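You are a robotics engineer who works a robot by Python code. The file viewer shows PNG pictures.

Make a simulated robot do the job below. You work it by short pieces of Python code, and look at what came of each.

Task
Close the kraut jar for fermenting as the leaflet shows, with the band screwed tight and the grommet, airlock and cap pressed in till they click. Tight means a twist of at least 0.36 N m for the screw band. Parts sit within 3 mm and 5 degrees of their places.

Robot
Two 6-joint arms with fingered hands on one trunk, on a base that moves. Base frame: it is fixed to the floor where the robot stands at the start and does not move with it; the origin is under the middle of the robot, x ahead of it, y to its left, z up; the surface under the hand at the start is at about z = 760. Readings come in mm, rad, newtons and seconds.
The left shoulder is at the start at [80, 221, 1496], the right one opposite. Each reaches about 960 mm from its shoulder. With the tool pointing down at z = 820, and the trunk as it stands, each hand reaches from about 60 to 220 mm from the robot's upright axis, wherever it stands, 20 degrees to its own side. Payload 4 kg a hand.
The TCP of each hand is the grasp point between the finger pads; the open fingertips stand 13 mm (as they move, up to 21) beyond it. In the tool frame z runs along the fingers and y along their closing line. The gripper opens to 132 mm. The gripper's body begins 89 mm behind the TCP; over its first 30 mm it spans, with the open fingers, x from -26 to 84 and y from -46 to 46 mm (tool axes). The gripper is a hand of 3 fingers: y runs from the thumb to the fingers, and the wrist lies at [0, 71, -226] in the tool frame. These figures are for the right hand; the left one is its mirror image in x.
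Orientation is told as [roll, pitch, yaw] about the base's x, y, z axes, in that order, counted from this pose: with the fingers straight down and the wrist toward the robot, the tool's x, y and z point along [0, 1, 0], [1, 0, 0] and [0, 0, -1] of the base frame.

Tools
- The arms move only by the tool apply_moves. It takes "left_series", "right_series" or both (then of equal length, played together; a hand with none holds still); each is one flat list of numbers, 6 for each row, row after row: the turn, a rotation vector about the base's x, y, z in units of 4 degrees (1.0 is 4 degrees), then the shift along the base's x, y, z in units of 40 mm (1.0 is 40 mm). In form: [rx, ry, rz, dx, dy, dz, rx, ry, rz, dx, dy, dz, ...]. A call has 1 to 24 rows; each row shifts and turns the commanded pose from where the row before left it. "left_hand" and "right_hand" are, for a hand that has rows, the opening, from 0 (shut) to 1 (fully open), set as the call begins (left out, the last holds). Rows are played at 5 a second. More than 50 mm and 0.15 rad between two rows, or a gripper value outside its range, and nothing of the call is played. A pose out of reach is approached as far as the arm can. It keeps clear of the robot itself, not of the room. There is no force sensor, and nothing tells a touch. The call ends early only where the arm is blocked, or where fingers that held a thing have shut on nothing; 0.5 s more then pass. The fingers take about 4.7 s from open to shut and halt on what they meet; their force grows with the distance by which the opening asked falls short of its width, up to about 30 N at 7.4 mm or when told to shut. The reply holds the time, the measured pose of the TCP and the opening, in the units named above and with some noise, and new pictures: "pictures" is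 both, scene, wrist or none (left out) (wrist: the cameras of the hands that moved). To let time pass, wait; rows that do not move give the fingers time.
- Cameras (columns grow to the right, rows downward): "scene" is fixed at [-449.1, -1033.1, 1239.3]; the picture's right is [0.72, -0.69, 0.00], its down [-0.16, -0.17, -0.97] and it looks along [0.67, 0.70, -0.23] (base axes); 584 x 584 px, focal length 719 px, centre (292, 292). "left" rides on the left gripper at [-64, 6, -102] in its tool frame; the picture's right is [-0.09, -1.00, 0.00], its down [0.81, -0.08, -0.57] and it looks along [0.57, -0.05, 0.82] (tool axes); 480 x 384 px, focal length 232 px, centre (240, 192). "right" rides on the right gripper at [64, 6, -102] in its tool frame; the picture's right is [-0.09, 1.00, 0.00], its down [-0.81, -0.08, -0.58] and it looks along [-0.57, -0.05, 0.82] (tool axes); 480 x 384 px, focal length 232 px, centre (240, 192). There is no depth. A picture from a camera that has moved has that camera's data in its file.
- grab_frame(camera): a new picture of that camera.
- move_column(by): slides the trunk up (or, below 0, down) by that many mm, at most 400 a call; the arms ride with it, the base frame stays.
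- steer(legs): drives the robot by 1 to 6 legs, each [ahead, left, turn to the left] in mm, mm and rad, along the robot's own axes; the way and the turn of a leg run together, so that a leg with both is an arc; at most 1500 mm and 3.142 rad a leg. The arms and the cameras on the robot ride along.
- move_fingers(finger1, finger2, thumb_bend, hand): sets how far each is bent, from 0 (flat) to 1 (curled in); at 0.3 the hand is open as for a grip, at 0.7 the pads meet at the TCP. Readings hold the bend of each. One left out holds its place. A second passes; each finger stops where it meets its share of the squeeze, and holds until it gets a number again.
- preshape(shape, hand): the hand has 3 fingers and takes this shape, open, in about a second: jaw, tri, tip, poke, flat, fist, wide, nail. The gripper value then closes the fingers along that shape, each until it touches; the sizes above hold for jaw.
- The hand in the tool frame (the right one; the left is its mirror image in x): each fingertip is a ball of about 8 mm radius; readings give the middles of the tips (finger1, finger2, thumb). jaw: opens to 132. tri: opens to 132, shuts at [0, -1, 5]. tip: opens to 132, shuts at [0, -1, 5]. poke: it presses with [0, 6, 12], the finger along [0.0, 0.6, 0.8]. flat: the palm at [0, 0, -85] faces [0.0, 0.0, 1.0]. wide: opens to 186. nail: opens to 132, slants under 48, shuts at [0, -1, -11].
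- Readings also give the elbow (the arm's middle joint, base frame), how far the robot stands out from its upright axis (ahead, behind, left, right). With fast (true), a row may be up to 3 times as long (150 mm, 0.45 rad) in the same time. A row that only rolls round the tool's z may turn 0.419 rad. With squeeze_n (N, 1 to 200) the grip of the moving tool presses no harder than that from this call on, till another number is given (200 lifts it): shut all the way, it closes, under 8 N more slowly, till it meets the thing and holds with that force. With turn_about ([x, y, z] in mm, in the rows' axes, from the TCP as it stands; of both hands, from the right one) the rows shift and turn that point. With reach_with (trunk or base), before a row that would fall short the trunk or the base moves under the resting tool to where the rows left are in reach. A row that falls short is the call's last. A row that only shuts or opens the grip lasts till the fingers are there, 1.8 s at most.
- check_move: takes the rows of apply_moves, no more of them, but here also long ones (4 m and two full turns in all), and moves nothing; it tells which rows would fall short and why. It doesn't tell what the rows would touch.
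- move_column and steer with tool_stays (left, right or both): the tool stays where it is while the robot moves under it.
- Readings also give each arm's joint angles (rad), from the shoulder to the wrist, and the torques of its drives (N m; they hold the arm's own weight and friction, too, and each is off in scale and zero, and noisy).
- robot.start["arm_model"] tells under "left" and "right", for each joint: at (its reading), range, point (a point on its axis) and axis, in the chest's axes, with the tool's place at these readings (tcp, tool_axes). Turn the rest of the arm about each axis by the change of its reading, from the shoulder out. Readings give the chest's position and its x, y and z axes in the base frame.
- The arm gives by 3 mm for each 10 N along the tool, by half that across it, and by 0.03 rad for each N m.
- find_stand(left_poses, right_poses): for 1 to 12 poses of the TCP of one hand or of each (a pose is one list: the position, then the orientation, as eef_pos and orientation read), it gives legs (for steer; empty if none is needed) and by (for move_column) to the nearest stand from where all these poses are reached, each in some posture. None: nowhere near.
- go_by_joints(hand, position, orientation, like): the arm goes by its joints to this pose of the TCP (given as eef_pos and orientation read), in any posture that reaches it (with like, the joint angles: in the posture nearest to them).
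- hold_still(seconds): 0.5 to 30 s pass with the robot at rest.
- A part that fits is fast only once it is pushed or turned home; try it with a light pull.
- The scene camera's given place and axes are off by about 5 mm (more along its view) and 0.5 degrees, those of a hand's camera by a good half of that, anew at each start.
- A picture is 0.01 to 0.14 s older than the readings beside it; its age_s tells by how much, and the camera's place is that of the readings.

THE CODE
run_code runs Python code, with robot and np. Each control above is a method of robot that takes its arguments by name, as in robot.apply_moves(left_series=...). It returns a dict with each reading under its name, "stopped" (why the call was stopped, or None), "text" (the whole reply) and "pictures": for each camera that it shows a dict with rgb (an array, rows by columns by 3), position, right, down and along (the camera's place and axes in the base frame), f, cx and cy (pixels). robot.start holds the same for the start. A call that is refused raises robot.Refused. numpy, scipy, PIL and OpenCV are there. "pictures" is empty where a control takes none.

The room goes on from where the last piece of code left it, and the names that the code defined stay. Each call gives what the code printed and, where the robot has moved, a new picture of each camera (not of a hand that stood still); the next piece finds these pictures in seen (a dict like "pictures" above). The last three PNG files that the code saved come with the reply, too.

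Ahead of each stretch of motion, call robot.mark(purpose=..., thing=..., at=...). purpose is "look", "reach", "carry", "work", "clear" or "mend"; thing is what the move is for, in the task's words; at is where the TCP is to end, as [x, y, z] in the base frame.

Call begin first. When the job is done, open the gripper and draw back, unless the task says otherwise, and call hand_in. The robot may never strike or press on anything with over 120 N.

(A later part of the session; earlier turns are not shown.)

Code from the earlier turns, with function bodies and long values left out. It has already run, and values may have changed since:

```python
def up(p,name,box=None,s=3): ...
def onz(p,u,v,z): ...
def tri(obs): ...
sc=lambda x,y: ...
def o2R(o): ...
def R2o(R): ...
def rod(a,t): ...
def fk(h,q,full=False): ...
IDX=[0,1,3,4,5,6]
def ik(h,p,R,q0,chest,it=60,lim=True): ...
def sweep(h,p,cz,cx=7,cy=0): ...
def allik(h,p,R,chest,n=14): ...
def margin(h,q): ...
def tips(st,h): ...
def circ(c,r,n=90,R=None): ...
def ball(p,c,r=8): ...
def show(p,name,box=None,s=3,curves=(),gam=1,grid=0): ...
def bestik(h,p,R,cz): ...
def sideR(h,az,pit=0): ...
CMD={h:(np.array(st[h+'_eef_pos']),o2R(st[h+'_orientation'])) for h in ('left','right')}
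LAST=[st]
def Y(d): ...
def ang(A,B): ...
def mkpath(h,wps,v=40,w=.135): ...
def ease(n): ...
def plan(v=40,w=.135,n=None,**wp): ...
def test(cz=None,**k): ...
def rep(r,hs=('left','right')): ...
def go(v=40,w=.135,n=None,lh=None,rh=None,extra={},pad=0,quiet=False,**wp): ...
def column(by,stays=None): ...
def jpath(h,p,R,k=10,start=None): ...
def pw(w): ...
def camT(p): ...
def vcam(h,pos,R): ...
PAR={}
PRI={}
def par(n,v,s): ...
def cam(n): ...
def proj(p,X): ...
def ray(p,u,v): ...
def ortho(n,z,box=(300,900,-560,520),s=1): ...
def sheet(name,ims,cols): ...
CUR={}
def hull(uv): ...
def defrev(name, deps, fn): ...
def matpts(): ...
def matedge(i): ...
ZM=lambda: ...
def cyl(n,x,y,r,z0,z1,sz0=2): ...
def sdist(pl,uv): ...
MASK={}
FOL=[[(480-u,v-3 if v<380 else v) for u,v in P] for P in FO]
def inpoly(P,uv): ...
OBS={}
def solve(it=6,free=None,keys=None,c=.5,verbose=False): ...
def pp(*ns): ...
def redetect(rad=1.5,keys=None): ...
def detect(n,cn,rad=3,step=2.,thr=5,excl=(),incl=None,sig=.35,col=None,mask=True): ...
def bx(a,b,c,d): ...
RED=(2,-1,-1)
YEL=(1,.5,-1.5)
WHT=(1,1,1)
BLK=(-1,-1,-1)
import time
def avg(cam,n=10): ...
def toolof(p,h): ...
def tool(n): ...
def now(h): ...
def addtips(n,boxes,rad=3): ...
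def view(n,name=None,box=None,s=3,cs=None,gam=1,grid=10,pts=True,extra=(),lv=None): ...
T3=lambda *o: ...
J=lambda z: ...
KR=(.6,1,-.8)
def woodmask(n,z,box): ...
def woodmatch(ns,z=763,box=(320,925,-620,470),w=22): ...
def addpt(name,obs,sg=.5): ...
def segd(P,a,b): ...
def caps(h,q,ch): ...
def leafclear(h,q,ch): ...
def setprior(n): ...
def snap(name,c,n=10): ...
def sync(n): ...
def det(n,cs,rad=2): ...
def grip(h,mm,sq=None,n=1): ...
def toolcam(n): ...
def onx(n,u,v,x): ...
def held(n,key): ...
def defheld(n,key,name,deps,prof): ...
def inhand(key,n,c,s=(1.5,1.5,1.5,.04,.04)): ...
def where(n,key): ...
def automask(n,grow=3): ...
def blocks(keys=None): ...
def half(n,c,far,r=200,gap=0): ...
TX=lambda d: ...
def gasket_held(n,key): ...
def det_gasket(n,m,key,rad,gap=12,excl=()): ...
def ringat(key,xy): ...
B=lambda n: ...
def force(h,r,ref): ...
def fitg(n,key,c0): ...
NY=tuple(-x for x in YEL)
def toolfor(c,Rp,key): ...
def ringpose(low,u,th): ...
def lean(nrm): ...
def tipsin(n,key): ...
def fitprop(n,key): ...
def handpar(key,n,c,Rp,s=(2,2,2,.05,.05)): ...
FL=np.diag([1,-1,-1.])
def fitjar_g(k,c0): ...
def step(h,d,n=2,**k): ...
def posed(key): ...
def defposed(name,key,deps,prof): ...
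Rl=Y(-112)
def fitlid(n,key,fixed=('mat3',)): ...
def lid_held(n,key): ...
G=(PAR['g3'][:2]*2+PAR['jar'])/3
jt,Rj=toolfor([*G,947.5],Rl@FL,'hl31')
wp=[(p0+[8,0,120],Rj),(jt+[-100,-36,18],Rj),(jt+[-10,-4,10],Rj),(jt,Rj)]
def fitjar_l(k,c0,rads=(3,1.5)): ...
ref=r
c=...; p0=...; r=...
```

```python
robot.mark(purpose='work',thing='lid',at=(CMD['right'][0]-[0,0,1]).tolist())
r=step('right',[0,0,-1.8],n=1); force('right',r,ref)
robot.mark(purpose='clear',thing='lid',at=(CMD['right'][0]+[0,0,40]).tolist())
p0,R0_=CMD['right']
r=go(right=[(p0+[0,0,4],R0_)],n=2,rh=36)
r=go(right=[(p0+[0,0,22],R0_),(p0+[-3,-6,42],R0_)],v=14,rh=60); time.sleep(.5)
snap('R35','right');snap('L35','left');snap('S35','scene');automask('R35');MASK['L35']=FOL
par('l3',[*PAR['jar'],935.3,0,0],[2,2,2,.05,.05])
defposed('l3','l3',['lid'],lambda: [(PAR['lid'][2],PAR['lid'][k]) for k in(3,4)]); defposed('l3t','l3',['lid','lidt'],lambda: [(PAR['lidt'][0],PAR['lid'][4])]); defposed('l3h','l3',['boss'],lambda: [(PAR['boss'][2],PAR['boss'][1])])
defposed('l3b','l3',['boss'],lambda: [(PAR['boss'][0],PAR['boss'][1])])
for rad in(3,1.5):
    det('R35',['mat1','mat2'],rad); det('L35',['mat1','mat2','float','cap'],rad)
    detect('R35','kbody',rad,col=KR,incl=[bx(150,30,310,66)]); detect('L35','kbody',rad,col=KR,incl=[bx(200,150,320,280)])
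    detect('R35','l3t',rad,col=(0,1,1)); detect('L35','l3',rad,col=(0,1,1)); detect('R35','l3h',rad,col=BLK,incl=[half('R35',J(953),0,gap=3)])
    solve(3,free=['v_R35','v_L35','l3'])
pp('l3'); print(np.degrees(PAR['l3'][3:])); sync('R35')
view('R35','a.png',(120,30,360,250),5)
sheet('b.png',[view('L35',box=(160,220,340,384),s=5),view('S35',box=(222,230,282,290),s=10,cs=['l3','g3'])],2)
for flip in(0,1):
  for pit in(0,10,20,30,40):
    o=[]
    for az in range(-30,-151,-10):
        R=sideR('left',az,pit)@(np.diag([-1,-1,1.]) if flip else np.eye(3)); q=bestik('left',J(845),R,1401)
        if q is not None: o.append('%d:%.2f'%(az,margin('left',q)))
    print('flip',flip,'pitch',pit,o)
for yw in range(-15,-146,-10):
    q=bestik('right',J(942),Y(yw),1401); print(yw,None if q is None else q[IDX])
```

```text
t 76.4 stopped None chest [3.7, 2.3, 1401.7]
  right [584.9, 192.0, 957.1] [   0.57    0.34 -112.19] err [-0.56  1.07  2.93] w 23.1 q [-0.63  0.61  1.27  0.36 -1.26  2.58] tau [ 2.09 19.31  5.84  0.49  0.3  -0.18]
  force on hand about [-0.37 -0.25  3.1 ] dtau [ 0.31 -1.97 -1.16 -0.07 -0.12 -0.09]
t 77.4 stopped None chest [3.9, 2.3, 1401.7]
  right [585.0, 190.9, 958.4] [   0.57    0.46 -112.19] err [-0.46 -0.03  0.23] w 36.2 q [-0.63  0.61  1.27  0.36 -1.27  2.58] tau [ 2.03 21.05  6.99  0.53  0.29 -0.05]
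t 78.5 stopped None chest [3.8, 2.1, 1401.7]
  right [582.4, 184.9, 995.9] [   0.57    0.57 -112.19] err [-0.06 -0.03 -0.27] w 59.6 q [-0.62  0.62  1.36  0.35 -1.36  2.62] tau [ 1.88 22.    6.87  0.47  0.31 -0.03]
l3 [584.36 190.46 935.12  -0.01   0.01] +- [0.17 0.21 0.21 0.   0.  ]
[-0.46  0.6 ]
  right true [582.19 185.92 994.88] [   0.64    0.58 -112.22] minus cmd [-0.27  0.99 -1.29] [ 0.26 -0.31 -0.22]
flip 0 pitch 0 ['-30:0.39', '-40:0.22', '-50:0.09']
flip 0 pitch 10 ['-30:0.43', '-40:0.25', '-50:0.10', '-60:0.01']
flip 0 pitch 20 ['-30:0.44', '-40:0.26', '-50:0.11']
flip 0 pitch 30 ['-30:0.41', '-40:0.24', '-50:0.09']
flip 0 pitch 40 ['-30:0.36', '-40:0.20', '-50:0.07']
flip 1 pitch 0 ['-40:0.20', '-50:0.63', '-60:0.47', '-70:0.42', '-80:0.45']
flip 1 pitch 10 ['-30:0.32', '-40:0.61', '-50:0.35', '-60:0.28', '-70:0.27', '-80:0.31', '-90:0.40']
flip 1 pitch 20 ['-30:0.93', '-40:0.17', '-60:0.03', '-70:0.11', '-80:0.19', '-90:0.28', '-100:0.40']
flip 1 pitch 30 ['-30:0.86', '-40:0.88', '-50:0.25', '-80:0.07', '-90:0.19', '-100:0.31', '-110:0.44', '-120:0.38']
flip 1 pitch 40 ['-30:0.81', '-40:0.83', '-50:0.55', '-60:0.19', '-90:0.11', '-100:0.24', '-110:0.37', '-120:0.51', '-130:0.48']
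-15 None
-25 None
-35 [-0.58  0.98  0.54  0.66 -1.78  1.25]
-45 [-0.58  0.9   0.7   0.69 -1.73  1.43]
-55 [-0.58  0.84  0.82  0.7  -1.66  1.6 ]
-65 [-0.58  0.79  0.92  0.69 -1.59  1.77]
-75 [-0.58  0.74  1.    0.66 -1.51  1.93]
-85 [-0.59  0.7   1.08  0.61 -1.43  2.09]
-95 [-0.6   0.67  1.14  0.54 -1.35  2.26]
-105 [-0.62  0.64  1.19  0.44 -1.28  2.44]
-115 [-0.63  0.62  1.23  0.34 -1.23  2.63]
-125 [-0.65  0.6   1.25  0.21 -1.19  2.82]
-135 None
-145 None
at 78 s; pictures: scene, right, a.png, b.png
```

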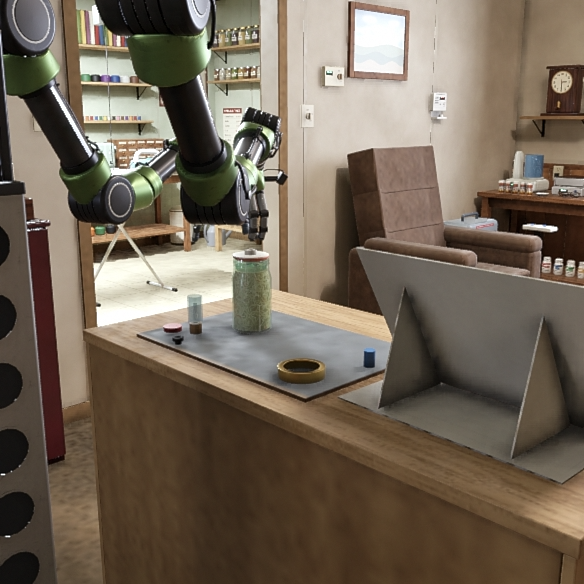

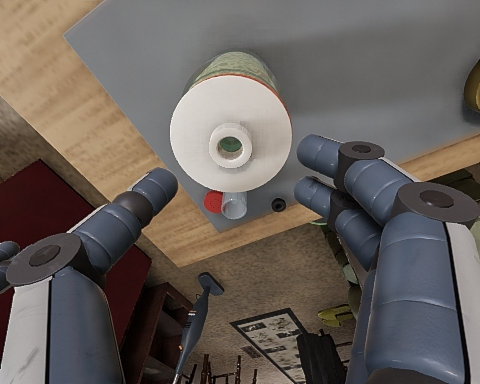

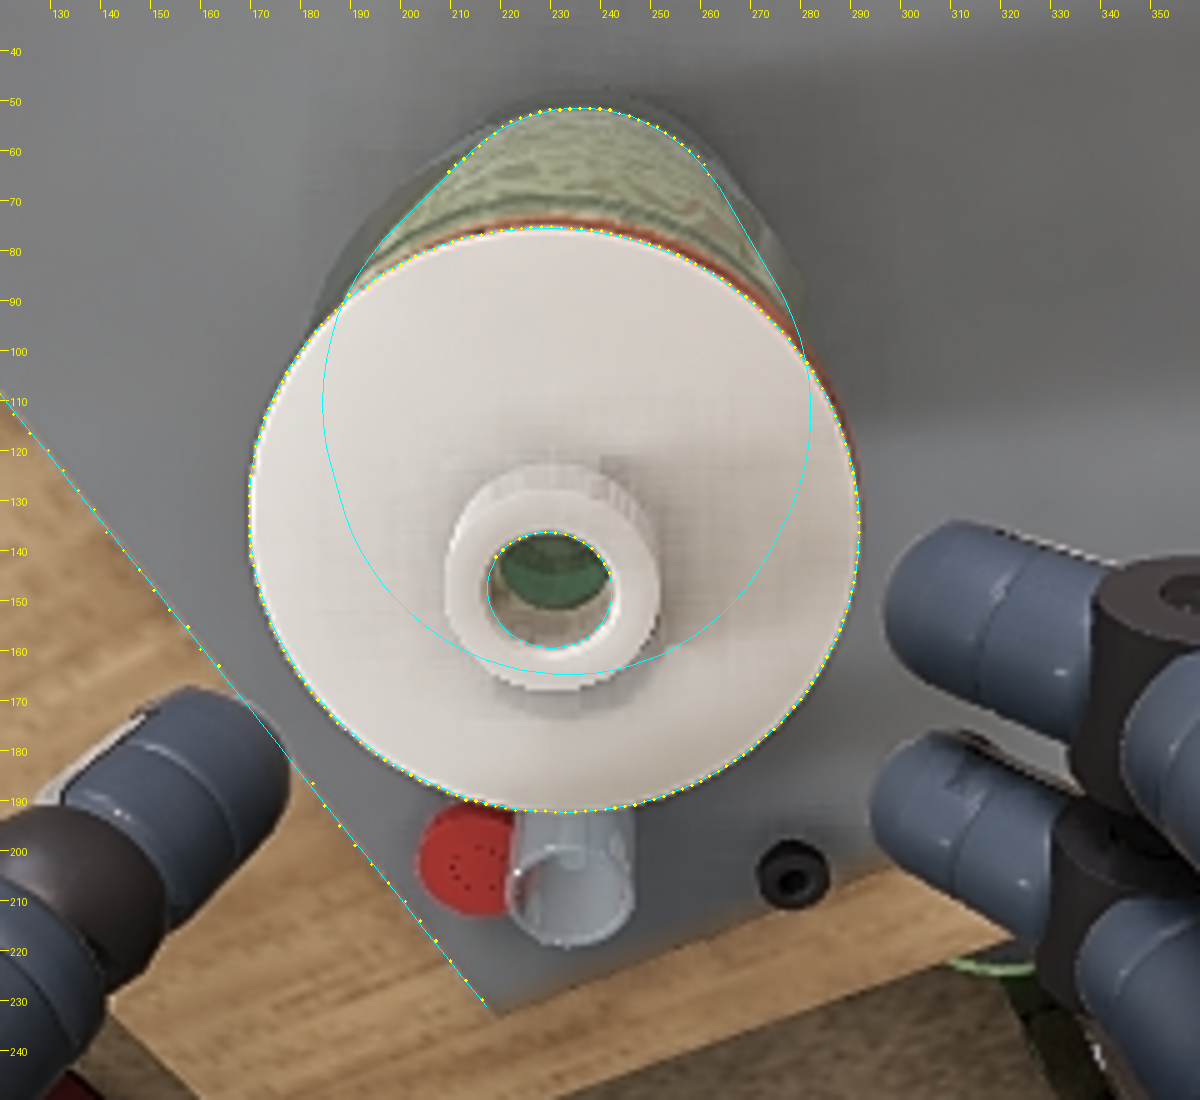

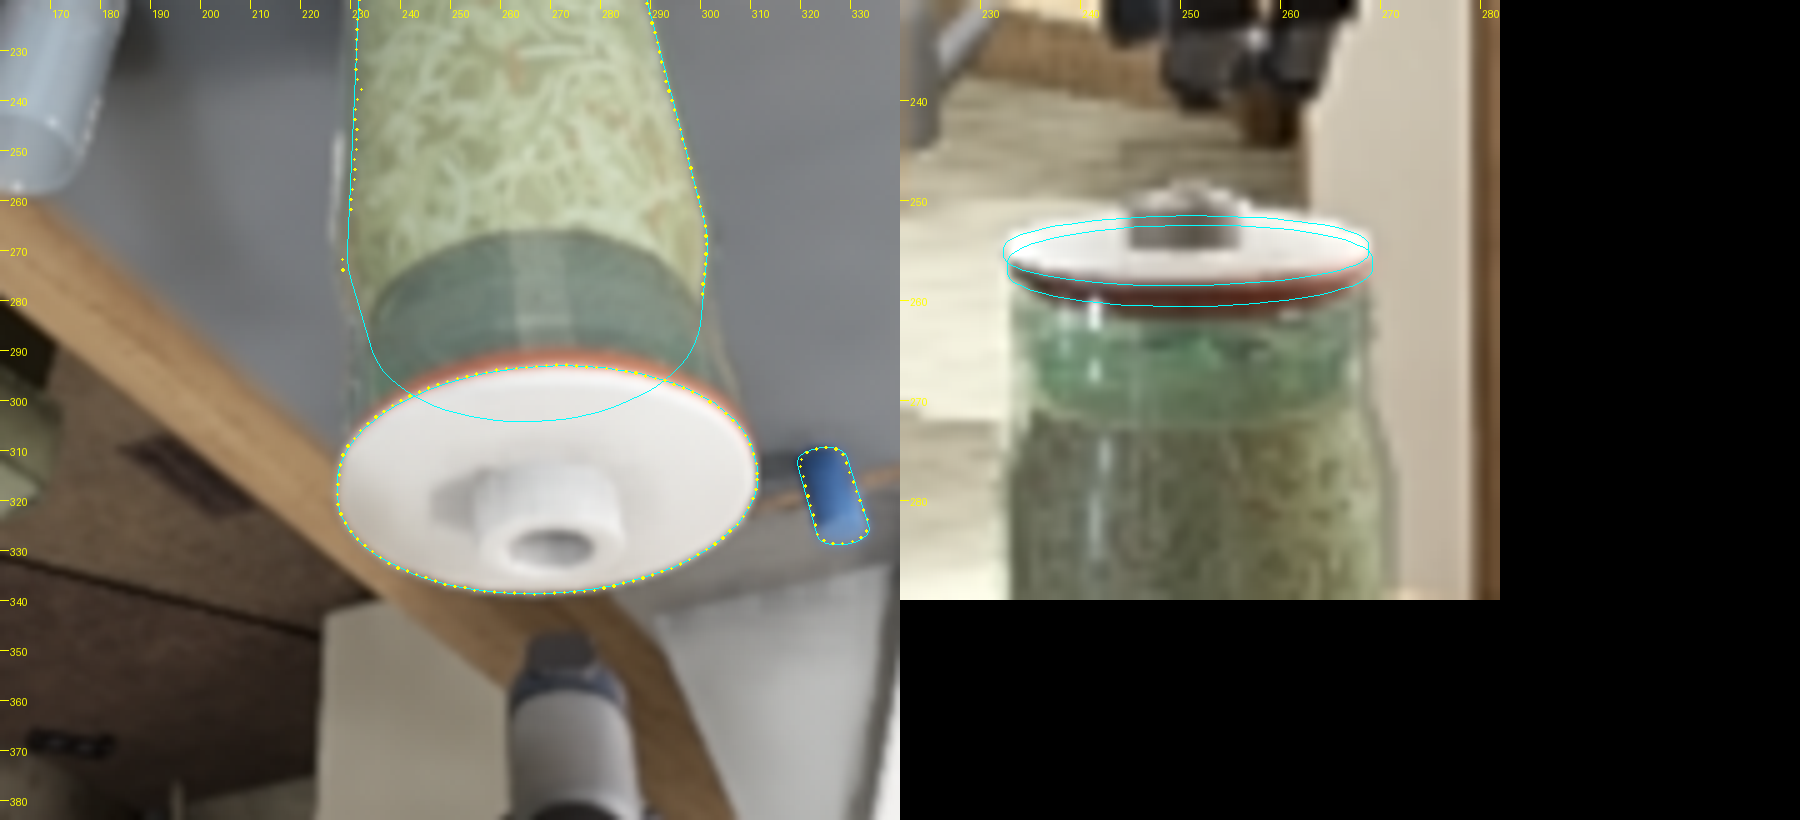

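```python
def pathq(h,wp,**k):
    rows,P,R=plan(**{h:wp},**k)[h]; q=np.array(LAST[0][h+'_joint angles']); ch=LAST[0]['chest position']; Q=[]
    for p,r in zip(P[1:],R[1:]): q,e=ik(h,p+[0,0,5],r,q,ch); Q.append(q)
    return Q
Rb=Y(-133); g=np.r_[PAR['band'][:2]-.5*Rb[:2,1],818]
wp=[(np.array([520,70,975]),Y(-120)),(g+[6,22,55],Y(-131)),(g,Rb)]
test(right=wp,v=32); cl=[round(leafclear('right',q,LAST[0]['chest position'])) for q in pathq('right',wp+[(g-[0,0,33],Rb)])]; print(cl)
if min(cl)>20:
    robot.mark(purpose='reach',thing='screw band',at=[*g[:2],786])
    r=go(right=wp,v=32,rh=102)
    snap('R36','right');snap('S36','scene');automask('R36')
    for rad in(3,1.5):
        det('R36',['mat0','mat3','band'],rad); detect('R36','bin',rad,col=NY,thr=3,incl=[half('R36',[*PAR['band'][:2],789],0,gap=5)]); solve(3,free=['v_R36'])
    sync('R36'); print((PAR['v_R36']-PRI['v_R36'][0])/PRI['v_R36'][1])
    view('R36','a.png',None,3,gam=.8)
```

```text
right 13 rows; margins 0.37 0.35 0.33 0.31 0.31 0.32 0.34 0.37 0.41 0.45 0.49 0.54 0.56 end q [-0.17 -0.15  1.9   0.43 -1.2   2.45] elbow [  59.93 -222.53 1025.47]
every row is in reach
right fingertips at the last pose, as now bent (base frame): [[429.0, -150.0, 815.0], [412.0, -132.0, 815.0], [473.0, -85.0, 816.0]]
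[148, 149, 159, 163, 157, 149, 111, 76, 50, 29, 28, 34]
t 81.6 stopped None chest [2.8, -0.4, 1401.2]
  right [447.0, -114.5, 821.6] [  -0.06    0.   -132.87] err [ 0.52 -1.47  3.6 ] w 101.7 q [-0.17 -0.16  1.91  0.43 -1.19  2.44] tau [ 2.42  8.42  6.76  0.65  0.3  -0.15]
  right true [ 445.99 -112.79  820.61] [  -0.18    0.01 -132.87] minus cmd [-0.49  0.24  2.61] [0.13 0.12 0.13]
[-2.03  1.4  -1.01  0.95  0.94 -0.26]
at 82 s; pictures: scene, right, a.png
```

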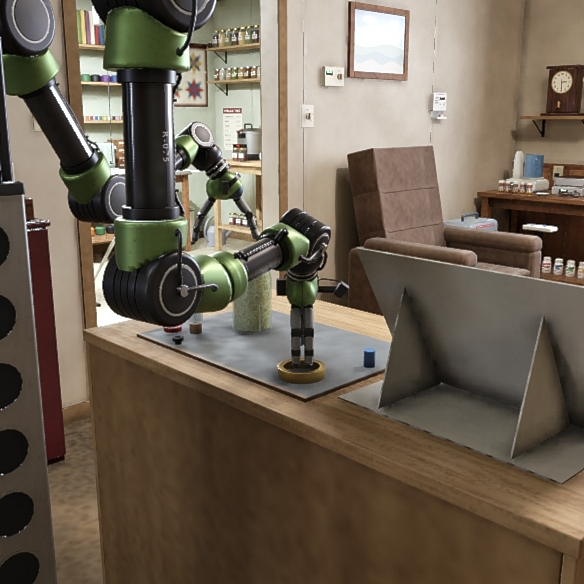

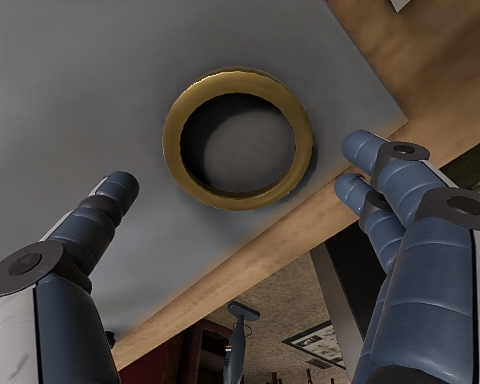

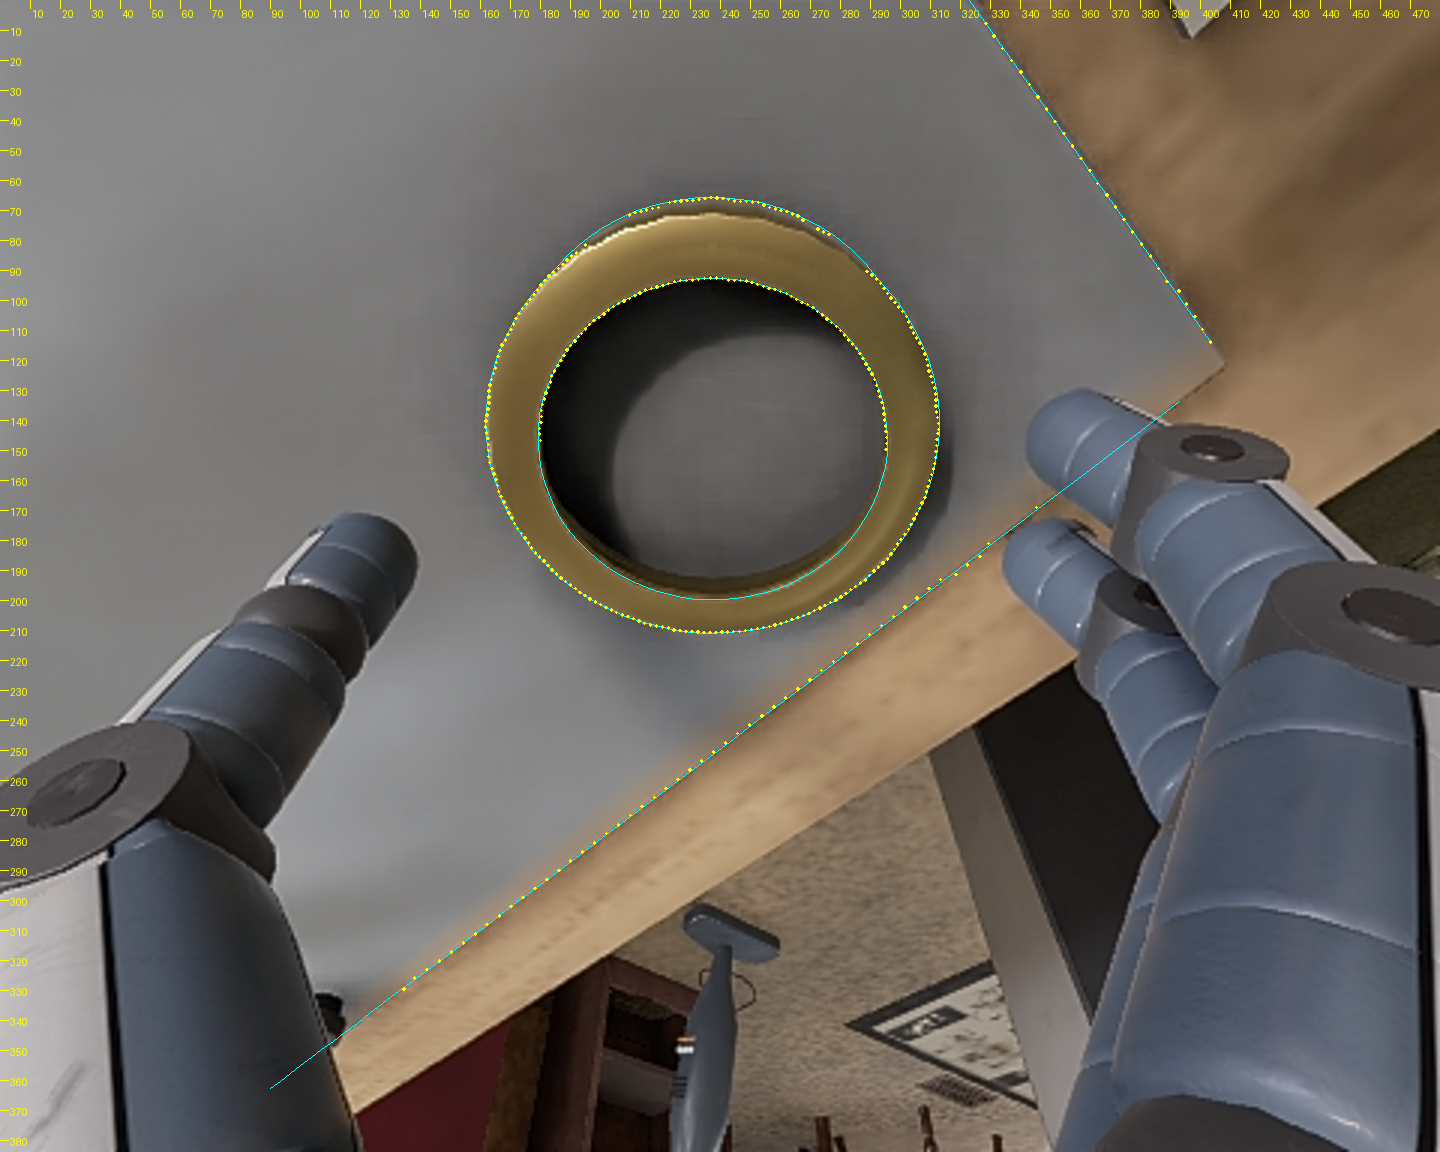

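```python
g=np.r_[PAR['band'][:2]-.5*Rb[:2,1],785.3]
r=go(right=[(g+[0,0,14],Rb),(g,Rb)],v=10)
def band_held(n,key):
    defheld(n,key,'hb',['band'],lambda: [(PAR['band'][2],PAR['band'][k]) for k in(3,4)])
    defheld(n,key,'hbi',['bin'],lambda: [tuple(PAR['bin'])])
def fitband(n,key,fixed):
    band_held(n,key)
    for rad in(3,1.5):
        det(n,fixed,rad); detect(n,'hb'+n,rad,col=YEL,thr=3); detect(n,'hbi'+n,rad,col=NY,thr=3,incl=[half(n,held(n,key)[0]+[0,0,19],0,gap=5)]); solve(3,free=['v_'+n,key])
    tipsin(n,key); return where(n,key)
snap('R37','right');automask('R37'); inhand('hb37','R37',[*PAR['band'][:2],ZM()]); c,_=fitband('R37','hb37',['mat0','mat3'])
if np.linalg.norm(c[:2]-PAR['band'][:2])<2 and len(OBS[('R37','hbR37')][0])>120:
    r=grip('right',0,10); time.sleep(.6)
    snap('R38','right');automask('R38'); par('hb38',PAR['hb37'],(2,2,2,.05,.05)); fitband('R38','hb38',['mat0','mat3']); sync('R38')
    view('R38','a.png',(100,60,400,270),4,gam=.8)
    G=np.array([584.7,190.1])
    jt,Rj=toolfor([*G,951],Y(-36)@FL,'hb38'); p0,R0_=CMD['right']
    wp=[(p0+[0,3,22],R0_),(p0+[25,70,130],Y(-120)),(jt+[-40,-120,22],Y(-85)),(jt+[-8,-25,22],Y(-52)),(jt+[0,0,14],Y(-38)),(jt,Rj)]
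    test(right=wp,v=30); print([round(leafclear('right',q,LAST[0]['chest position'])) for q in pathq('right',wp)])
```

```text
t 82.9 stopped None chest [2.9, -0.4, 1401.2]
  right [446.5, -113.4, 785.5] [  -0.23   -0.06 -132.98] err [ 0.02 -0.37  0.2 ] w 101.7 q [-0.17 -0.16  1.8   0.45 -1.1   2.4 ] tau [ 2.3   8.44  6.49  0.66  0.33 -0.15]
hb37 [-0.03  0.67 15.22  0.    0.  ]
  tips (r,z) on part [60.34 10.28 59.91 10.23 59.94 10.88]
  part [ 446.29 -112.73  769.97] tilt [ 0.27 -0.43] in hand [ 0.11  0.51 14.98] [ 0.15 -0.24] sd [0.09 0.07 0.14 0.   0.  ]
t 84.3 stopped None chest [3.0, -0.4, 1401.2]
  right [446.5, -113.4, 785.4] [  -0.11    0.   -132.98] err [ 0.02 -0.37  0.1 ] w 81.5 q [-0.17 -0.16  1.8   0.45 -1.1   2.4 ] tau [ 1.96  8.33  7.01  0.56  0.33 -0.09]
  tips [[12.6, 50.3, 4.8], [-11.3, 50.1, 5.0], [0.2, -49.9, 4.0]] [0.45, 0.45, 0.46]
  tips (r,z) on part [50.56  9.85 50.13  9.77 51.2  10.4 ]
  part [ 445.75 -113.3   770.39] tilt [ 0.21 -0.48] in hand [ 0.09  1.26 14.52] [ 0.19 -0.31] sd [0.09 0.08 0.15 0.   0.  ]
  right true [ 446.57 -112.34  784.91] [  -0.18    0.02 -132.84] minus cmd [ 0.09  0.69 -0.39] [0.13 0.12 0.16]
right 17 rows; margins 0.57 0.56 0.54 0.52 0.51 0.48 0.40 0.34 0.29 0.26 0.23 0.21 0.19 0.17 0.16 0.16 0.18 end q [-0.58  0.96  0.65  0.67 -1.83  1.32] elbow [ 352.85  -40.35 1219.74]
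every row is in reach
right fingertips at the last pose, as now bent (base frame): [[631.0, 169.0, 960.0], [617.0, 150.0, 960.0], [543.0, 219.0, 960.0]]
[28, 28, 47, 80, 109, 138, 131, 132, 136, 130, 129, 136, 149, 170, 189, 192]
at 84 s; pictures: scene, right, a.png
```

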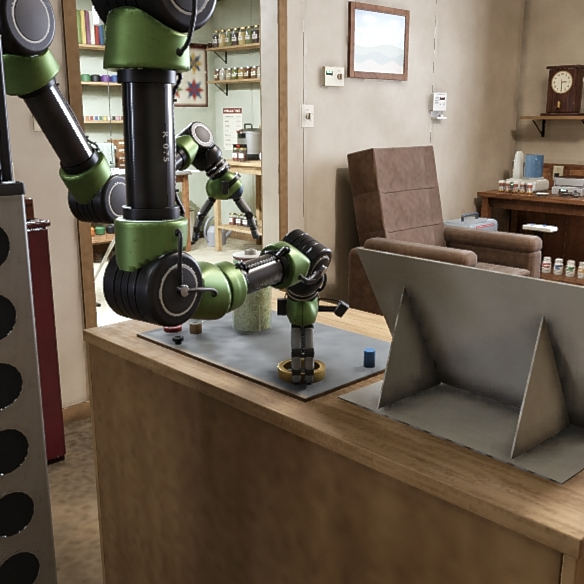

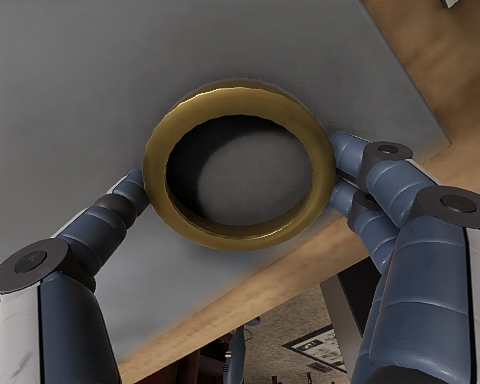

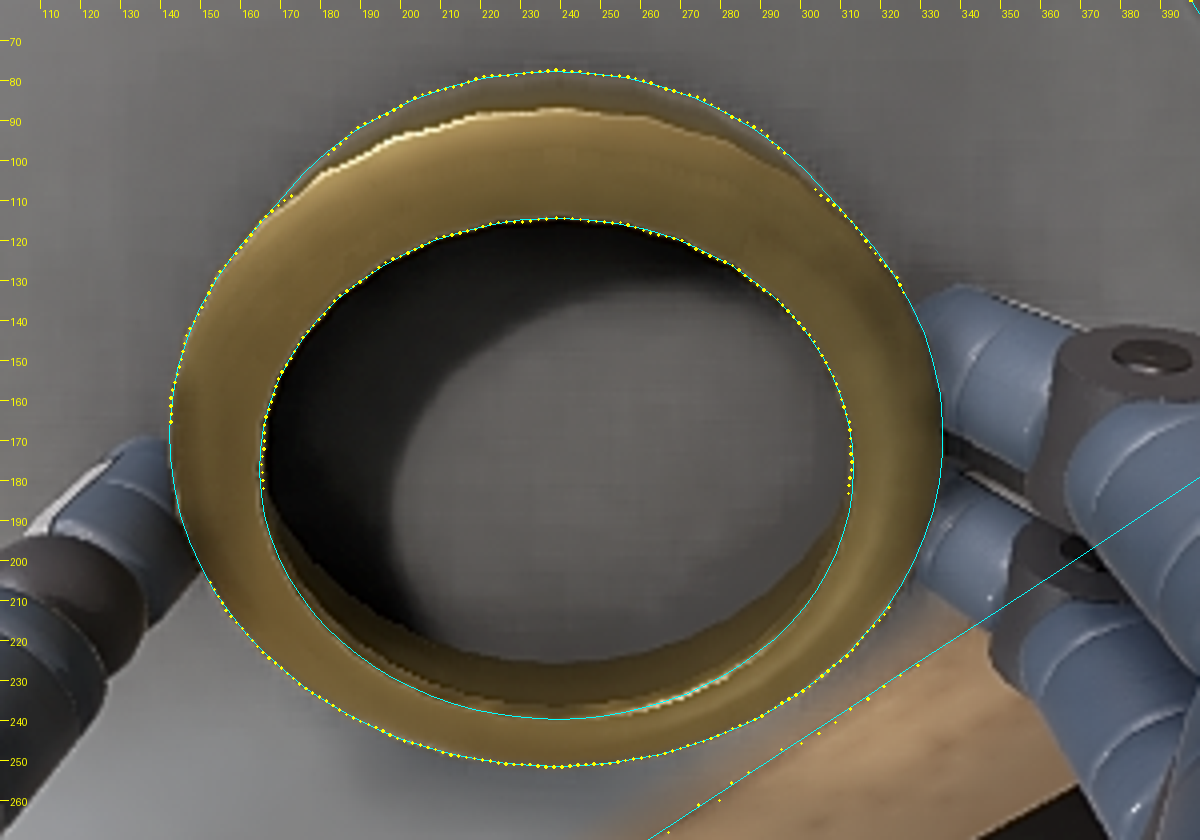

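```python
par('bsk',[42],[2])
robot.mark(purpose='carry',thing='screw band',at=(jt-[0,0,20]).tolist())
r=go(right=wp,v=28)
def fitjar_b(k,c0,left=True,lid=True):
    n,l,key='R'+k,'L'+k,'hb'+k
    snap(n,'right');snap(l,'left');automask(n);MASK[l]=FOL
    par(key,c0,[1.,1.,1.,.03,.03]); band_held(n,key)
    for rad in (3,1.5):
        det(n,['mat0','mat1','mat3','float'],rad); det(l,['mat1','mat2','cap'],rad)
        detect(n,'kbody',rad,col=KR,incl=[bx(170,30,310,74)]); detect(l,'kbody',rad,col=KR,incl=[bx(200,150,320,275)])
        detect(n,'l3h',rad,col=BLK,incl=[half(n,J(953),0,gap=3)])
        if lid: detect(l,'l3',rad,col=(0,1,1),excl=[CUR['hb'+n][1](cam(l))+[0,-3]]); detect(n,'l3t',rad,col=(0,1,1),incl=[bx(205,195,270,222)])
        detect(n,'hb'+n,rad,col=YEL,thr=3,excl=[bx(185,60,295,104)]); detect(n,'hbi'+n,rad,col=NY,thr=3,incl=[half(n,held(n,key)[0]+[0,0,19],0,gap=5)]); detect(l,'hb'+n,rad,col=YEL,thr=3)
        detect(l,'hbi'+n,rad,col=NY,thr=3,incl=[half(l,held(n,key)[0]+[0,0,19],0,gap=8)])
        solve(3,free=['v_'+n,'v_'+l,key])
    tipsin(n,key); return where(n,key)
if not r['stopped']:
    fitjar_b('39',PAR['hb38']); sync('R39'); snap('S39','scene')
    c=defheld('R38','hb38','hbs',['bsk'],lambda: [(PAR['bsk'][0],0)]); detect('R38',c,3,col=NY,thr=3,incl=[bx(185,200,300,232)]); solve(3,free=['bsk']); pp('bsk','l3','g3','jar')
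    view('R39','a.png',(110,40,370,270),5)
    sheet('b.png',[view('L39',box=(200,240,340,384),s=6),view('S39',box=(215,220,290,290),s=9,cs=['hbR39','l3'])],2)
```

```text
t 89.4 stopped None chest [3.4, 2.2, 1401.4]
  right [582.1, 189.9, 964.6] [  0.52  -0.23 -36.33] err [-1.44 -0.84 -0.92] w 81.4 q [-0.58  0.9   0.76  0.68 -1.85  1.34] tau [ 2.27 24.62  5.99  0.69 -0.05 -0.16]
  tips (r,z) on part [50.53  9.65 50.15  9.64 51.2  10.89]
  part [582.93 188.63 949.34] tilt [-0.73 -0.06] in hand [ 0.25  1.33 14.68] [-0.18 -0.14] sd [0.07 0.07 0.12 0.   0.  ]
  right true [581.54 189.14 964.  ] [  0.62  -0.37 -36.23] minus cmd [-2.01 -1.59 -1.52] [ 0.15 -0.33 -0.23]
bsk [42.31] +- [0.09]
l3 [584.36 190.46 935.12  -0.01   0.01] +- [0.17 0.21 0.21 0.   0.  ]
g3 [584.49 189.4  932.66   0.01  -0.  ] +- [0.13 0.16 0.15 0.   0.  ]
jar [585.18 190.11] +- [0.19 0.18]
at 89 s; pictures: scene, right, a.png, b.png
```

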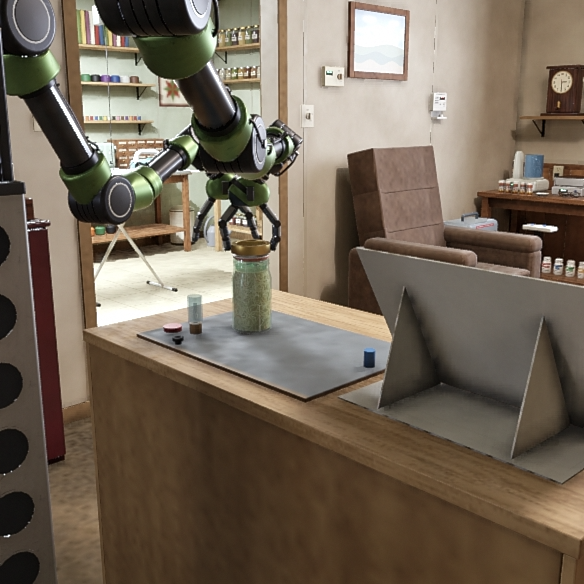

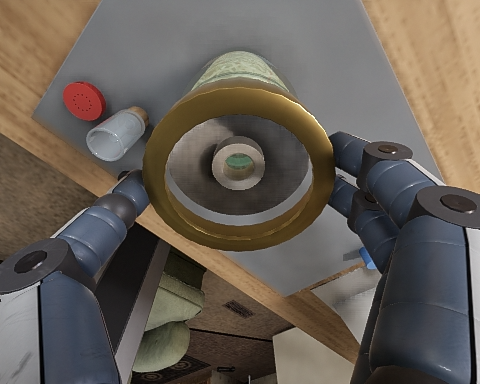

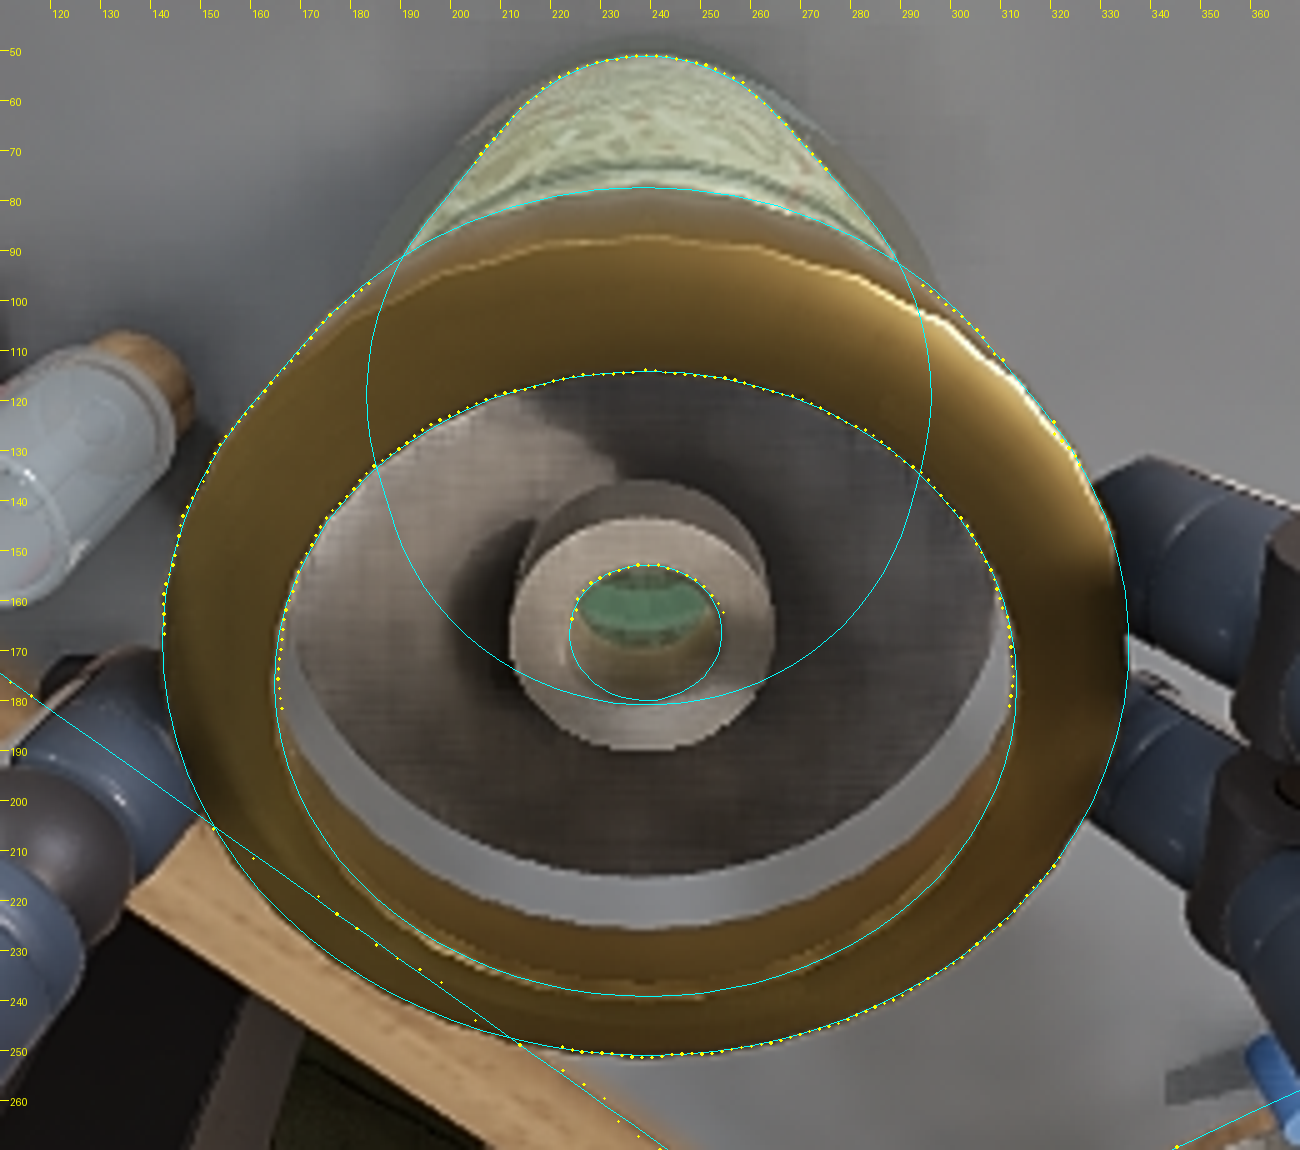

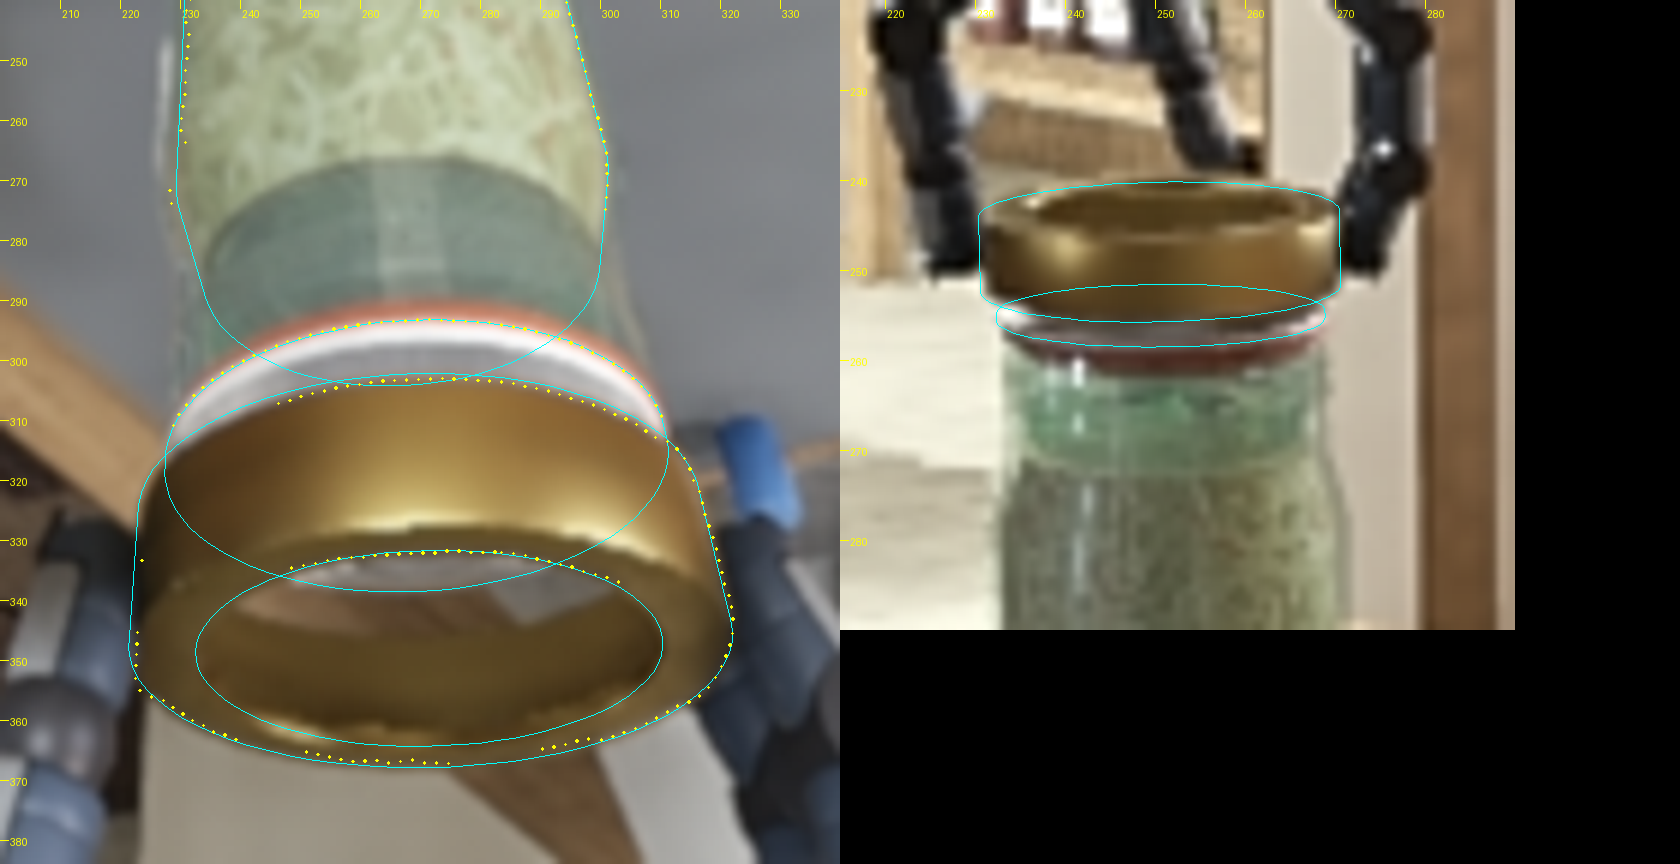

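```python
r=go(right=[toolfor([*G,944.5],Y(-36)@FL,'hb39')],n=2); ref=r
c,_=fitjar_b('40',PAR['hb39'],lid=False)
if np.linalg.norm(c[:2]-G)<1.0:
    d=np.r_[(G-c[:2])*.7,931.0-c[2]]; p0,R0_=CMD['right']
    r=go(right=[(p0+[d[0],d[1],-1],R0_),(p0+d,R0_)],n=5); force('right',r,ref)
    c,_=fitjar_b('41',PAR['hb40'],lid=False); snap('S41','scene')
    view('R41','a.png',(110,40,370,270),4)
    sheet('b.png',[view('L41',box=(200,240,340,384),s=6),view('S41',box=(215,220,290,290),s=9,cs=['hbR41'])],2)
```

```text
t 90.2 stopped None chest [3.7, 2.4, 1401.4]
  right [585.5, 190.0, 959.9] [ -0.06   0.34 -36.21] err [ 2.01 -0.63  0.72] w 81.4 q [-0.58  0.94  0.68  0.68 -1.83  1.32] tau [ 2.28 25.38  6.01  0.75 -0.06 -0.16]
  tips (r,z) on part [50.59  9.65 50.19  9.65 51.15 10.98]
  part [586.31 189.93 945.21] tilt [0.06 0.04] in hand [ 0.2   1.29 14.72] [-0.23 -0.14] sd [0.08 0.07 0.13 0.   0.  ]
at 90 s; pictures: scene, right
```

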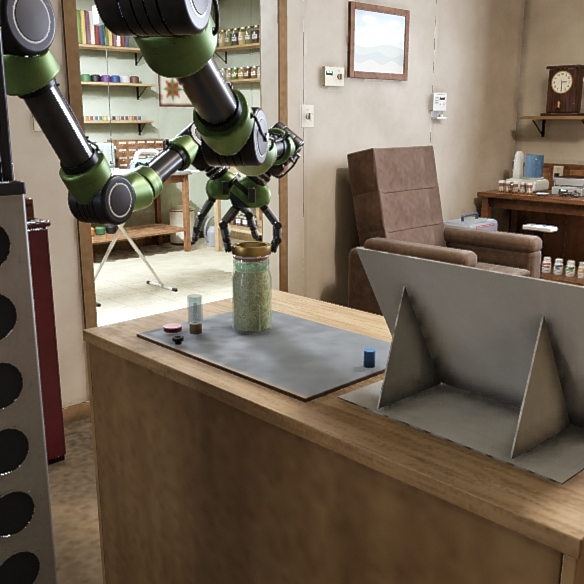

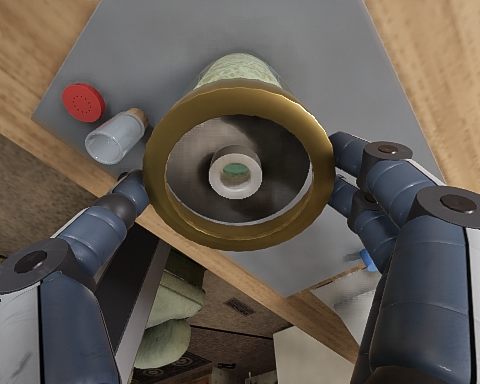

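```python
p0,R0_=CMD['right']; d=np.array([-1.25,.1,931.0-945.2])
r=go(right=[(p0+[d[0],d[1],-1],R0_),(p0+d,R0_)],n=6); force('right',r,ref)
c,_=fitjar_b('41',PAR['hb40'],lid=False); snap('S41','scene')
view('R41','a.png',(110,40,370,270),4)
sheet('b.png',[view('L41',box=(200,240,340,384),s=6),view('S41',box=(215,220,290,290),s=9,cs=['hbR41'])],2)
```

```text
t 91.6 stopped None chest [5.2, 1.0, 1400.5]
  right [583.5, 189.5, 948.7] [ -0.06   0.17 -36.38] err [ 1.26 -1.23  3.72] w 81.4 q [-0.58  0.95  0.63  0.67 -1.8   1.29] tau [ 2.43 23.42  5.13  0.44  0.26 -0.32]
  force on hand about [-1.2  -0.57  3.87] dtau [ 0.15 -1.96 -0.88 -0.31  0.32 -0.16]
  tips (r,z) on part [50.86  9.35 50.39  9.18 50.9  10.54]
  part [584.78 190.02 934.08] tilt [0.11 0.43] in hand [-0.03  1.04 14.31] [-0.2  -0.52] sd [0.08 0.08 0.13 0.   0.  ]
at 92 s; pictures: scene, right, a.png, b.png
```

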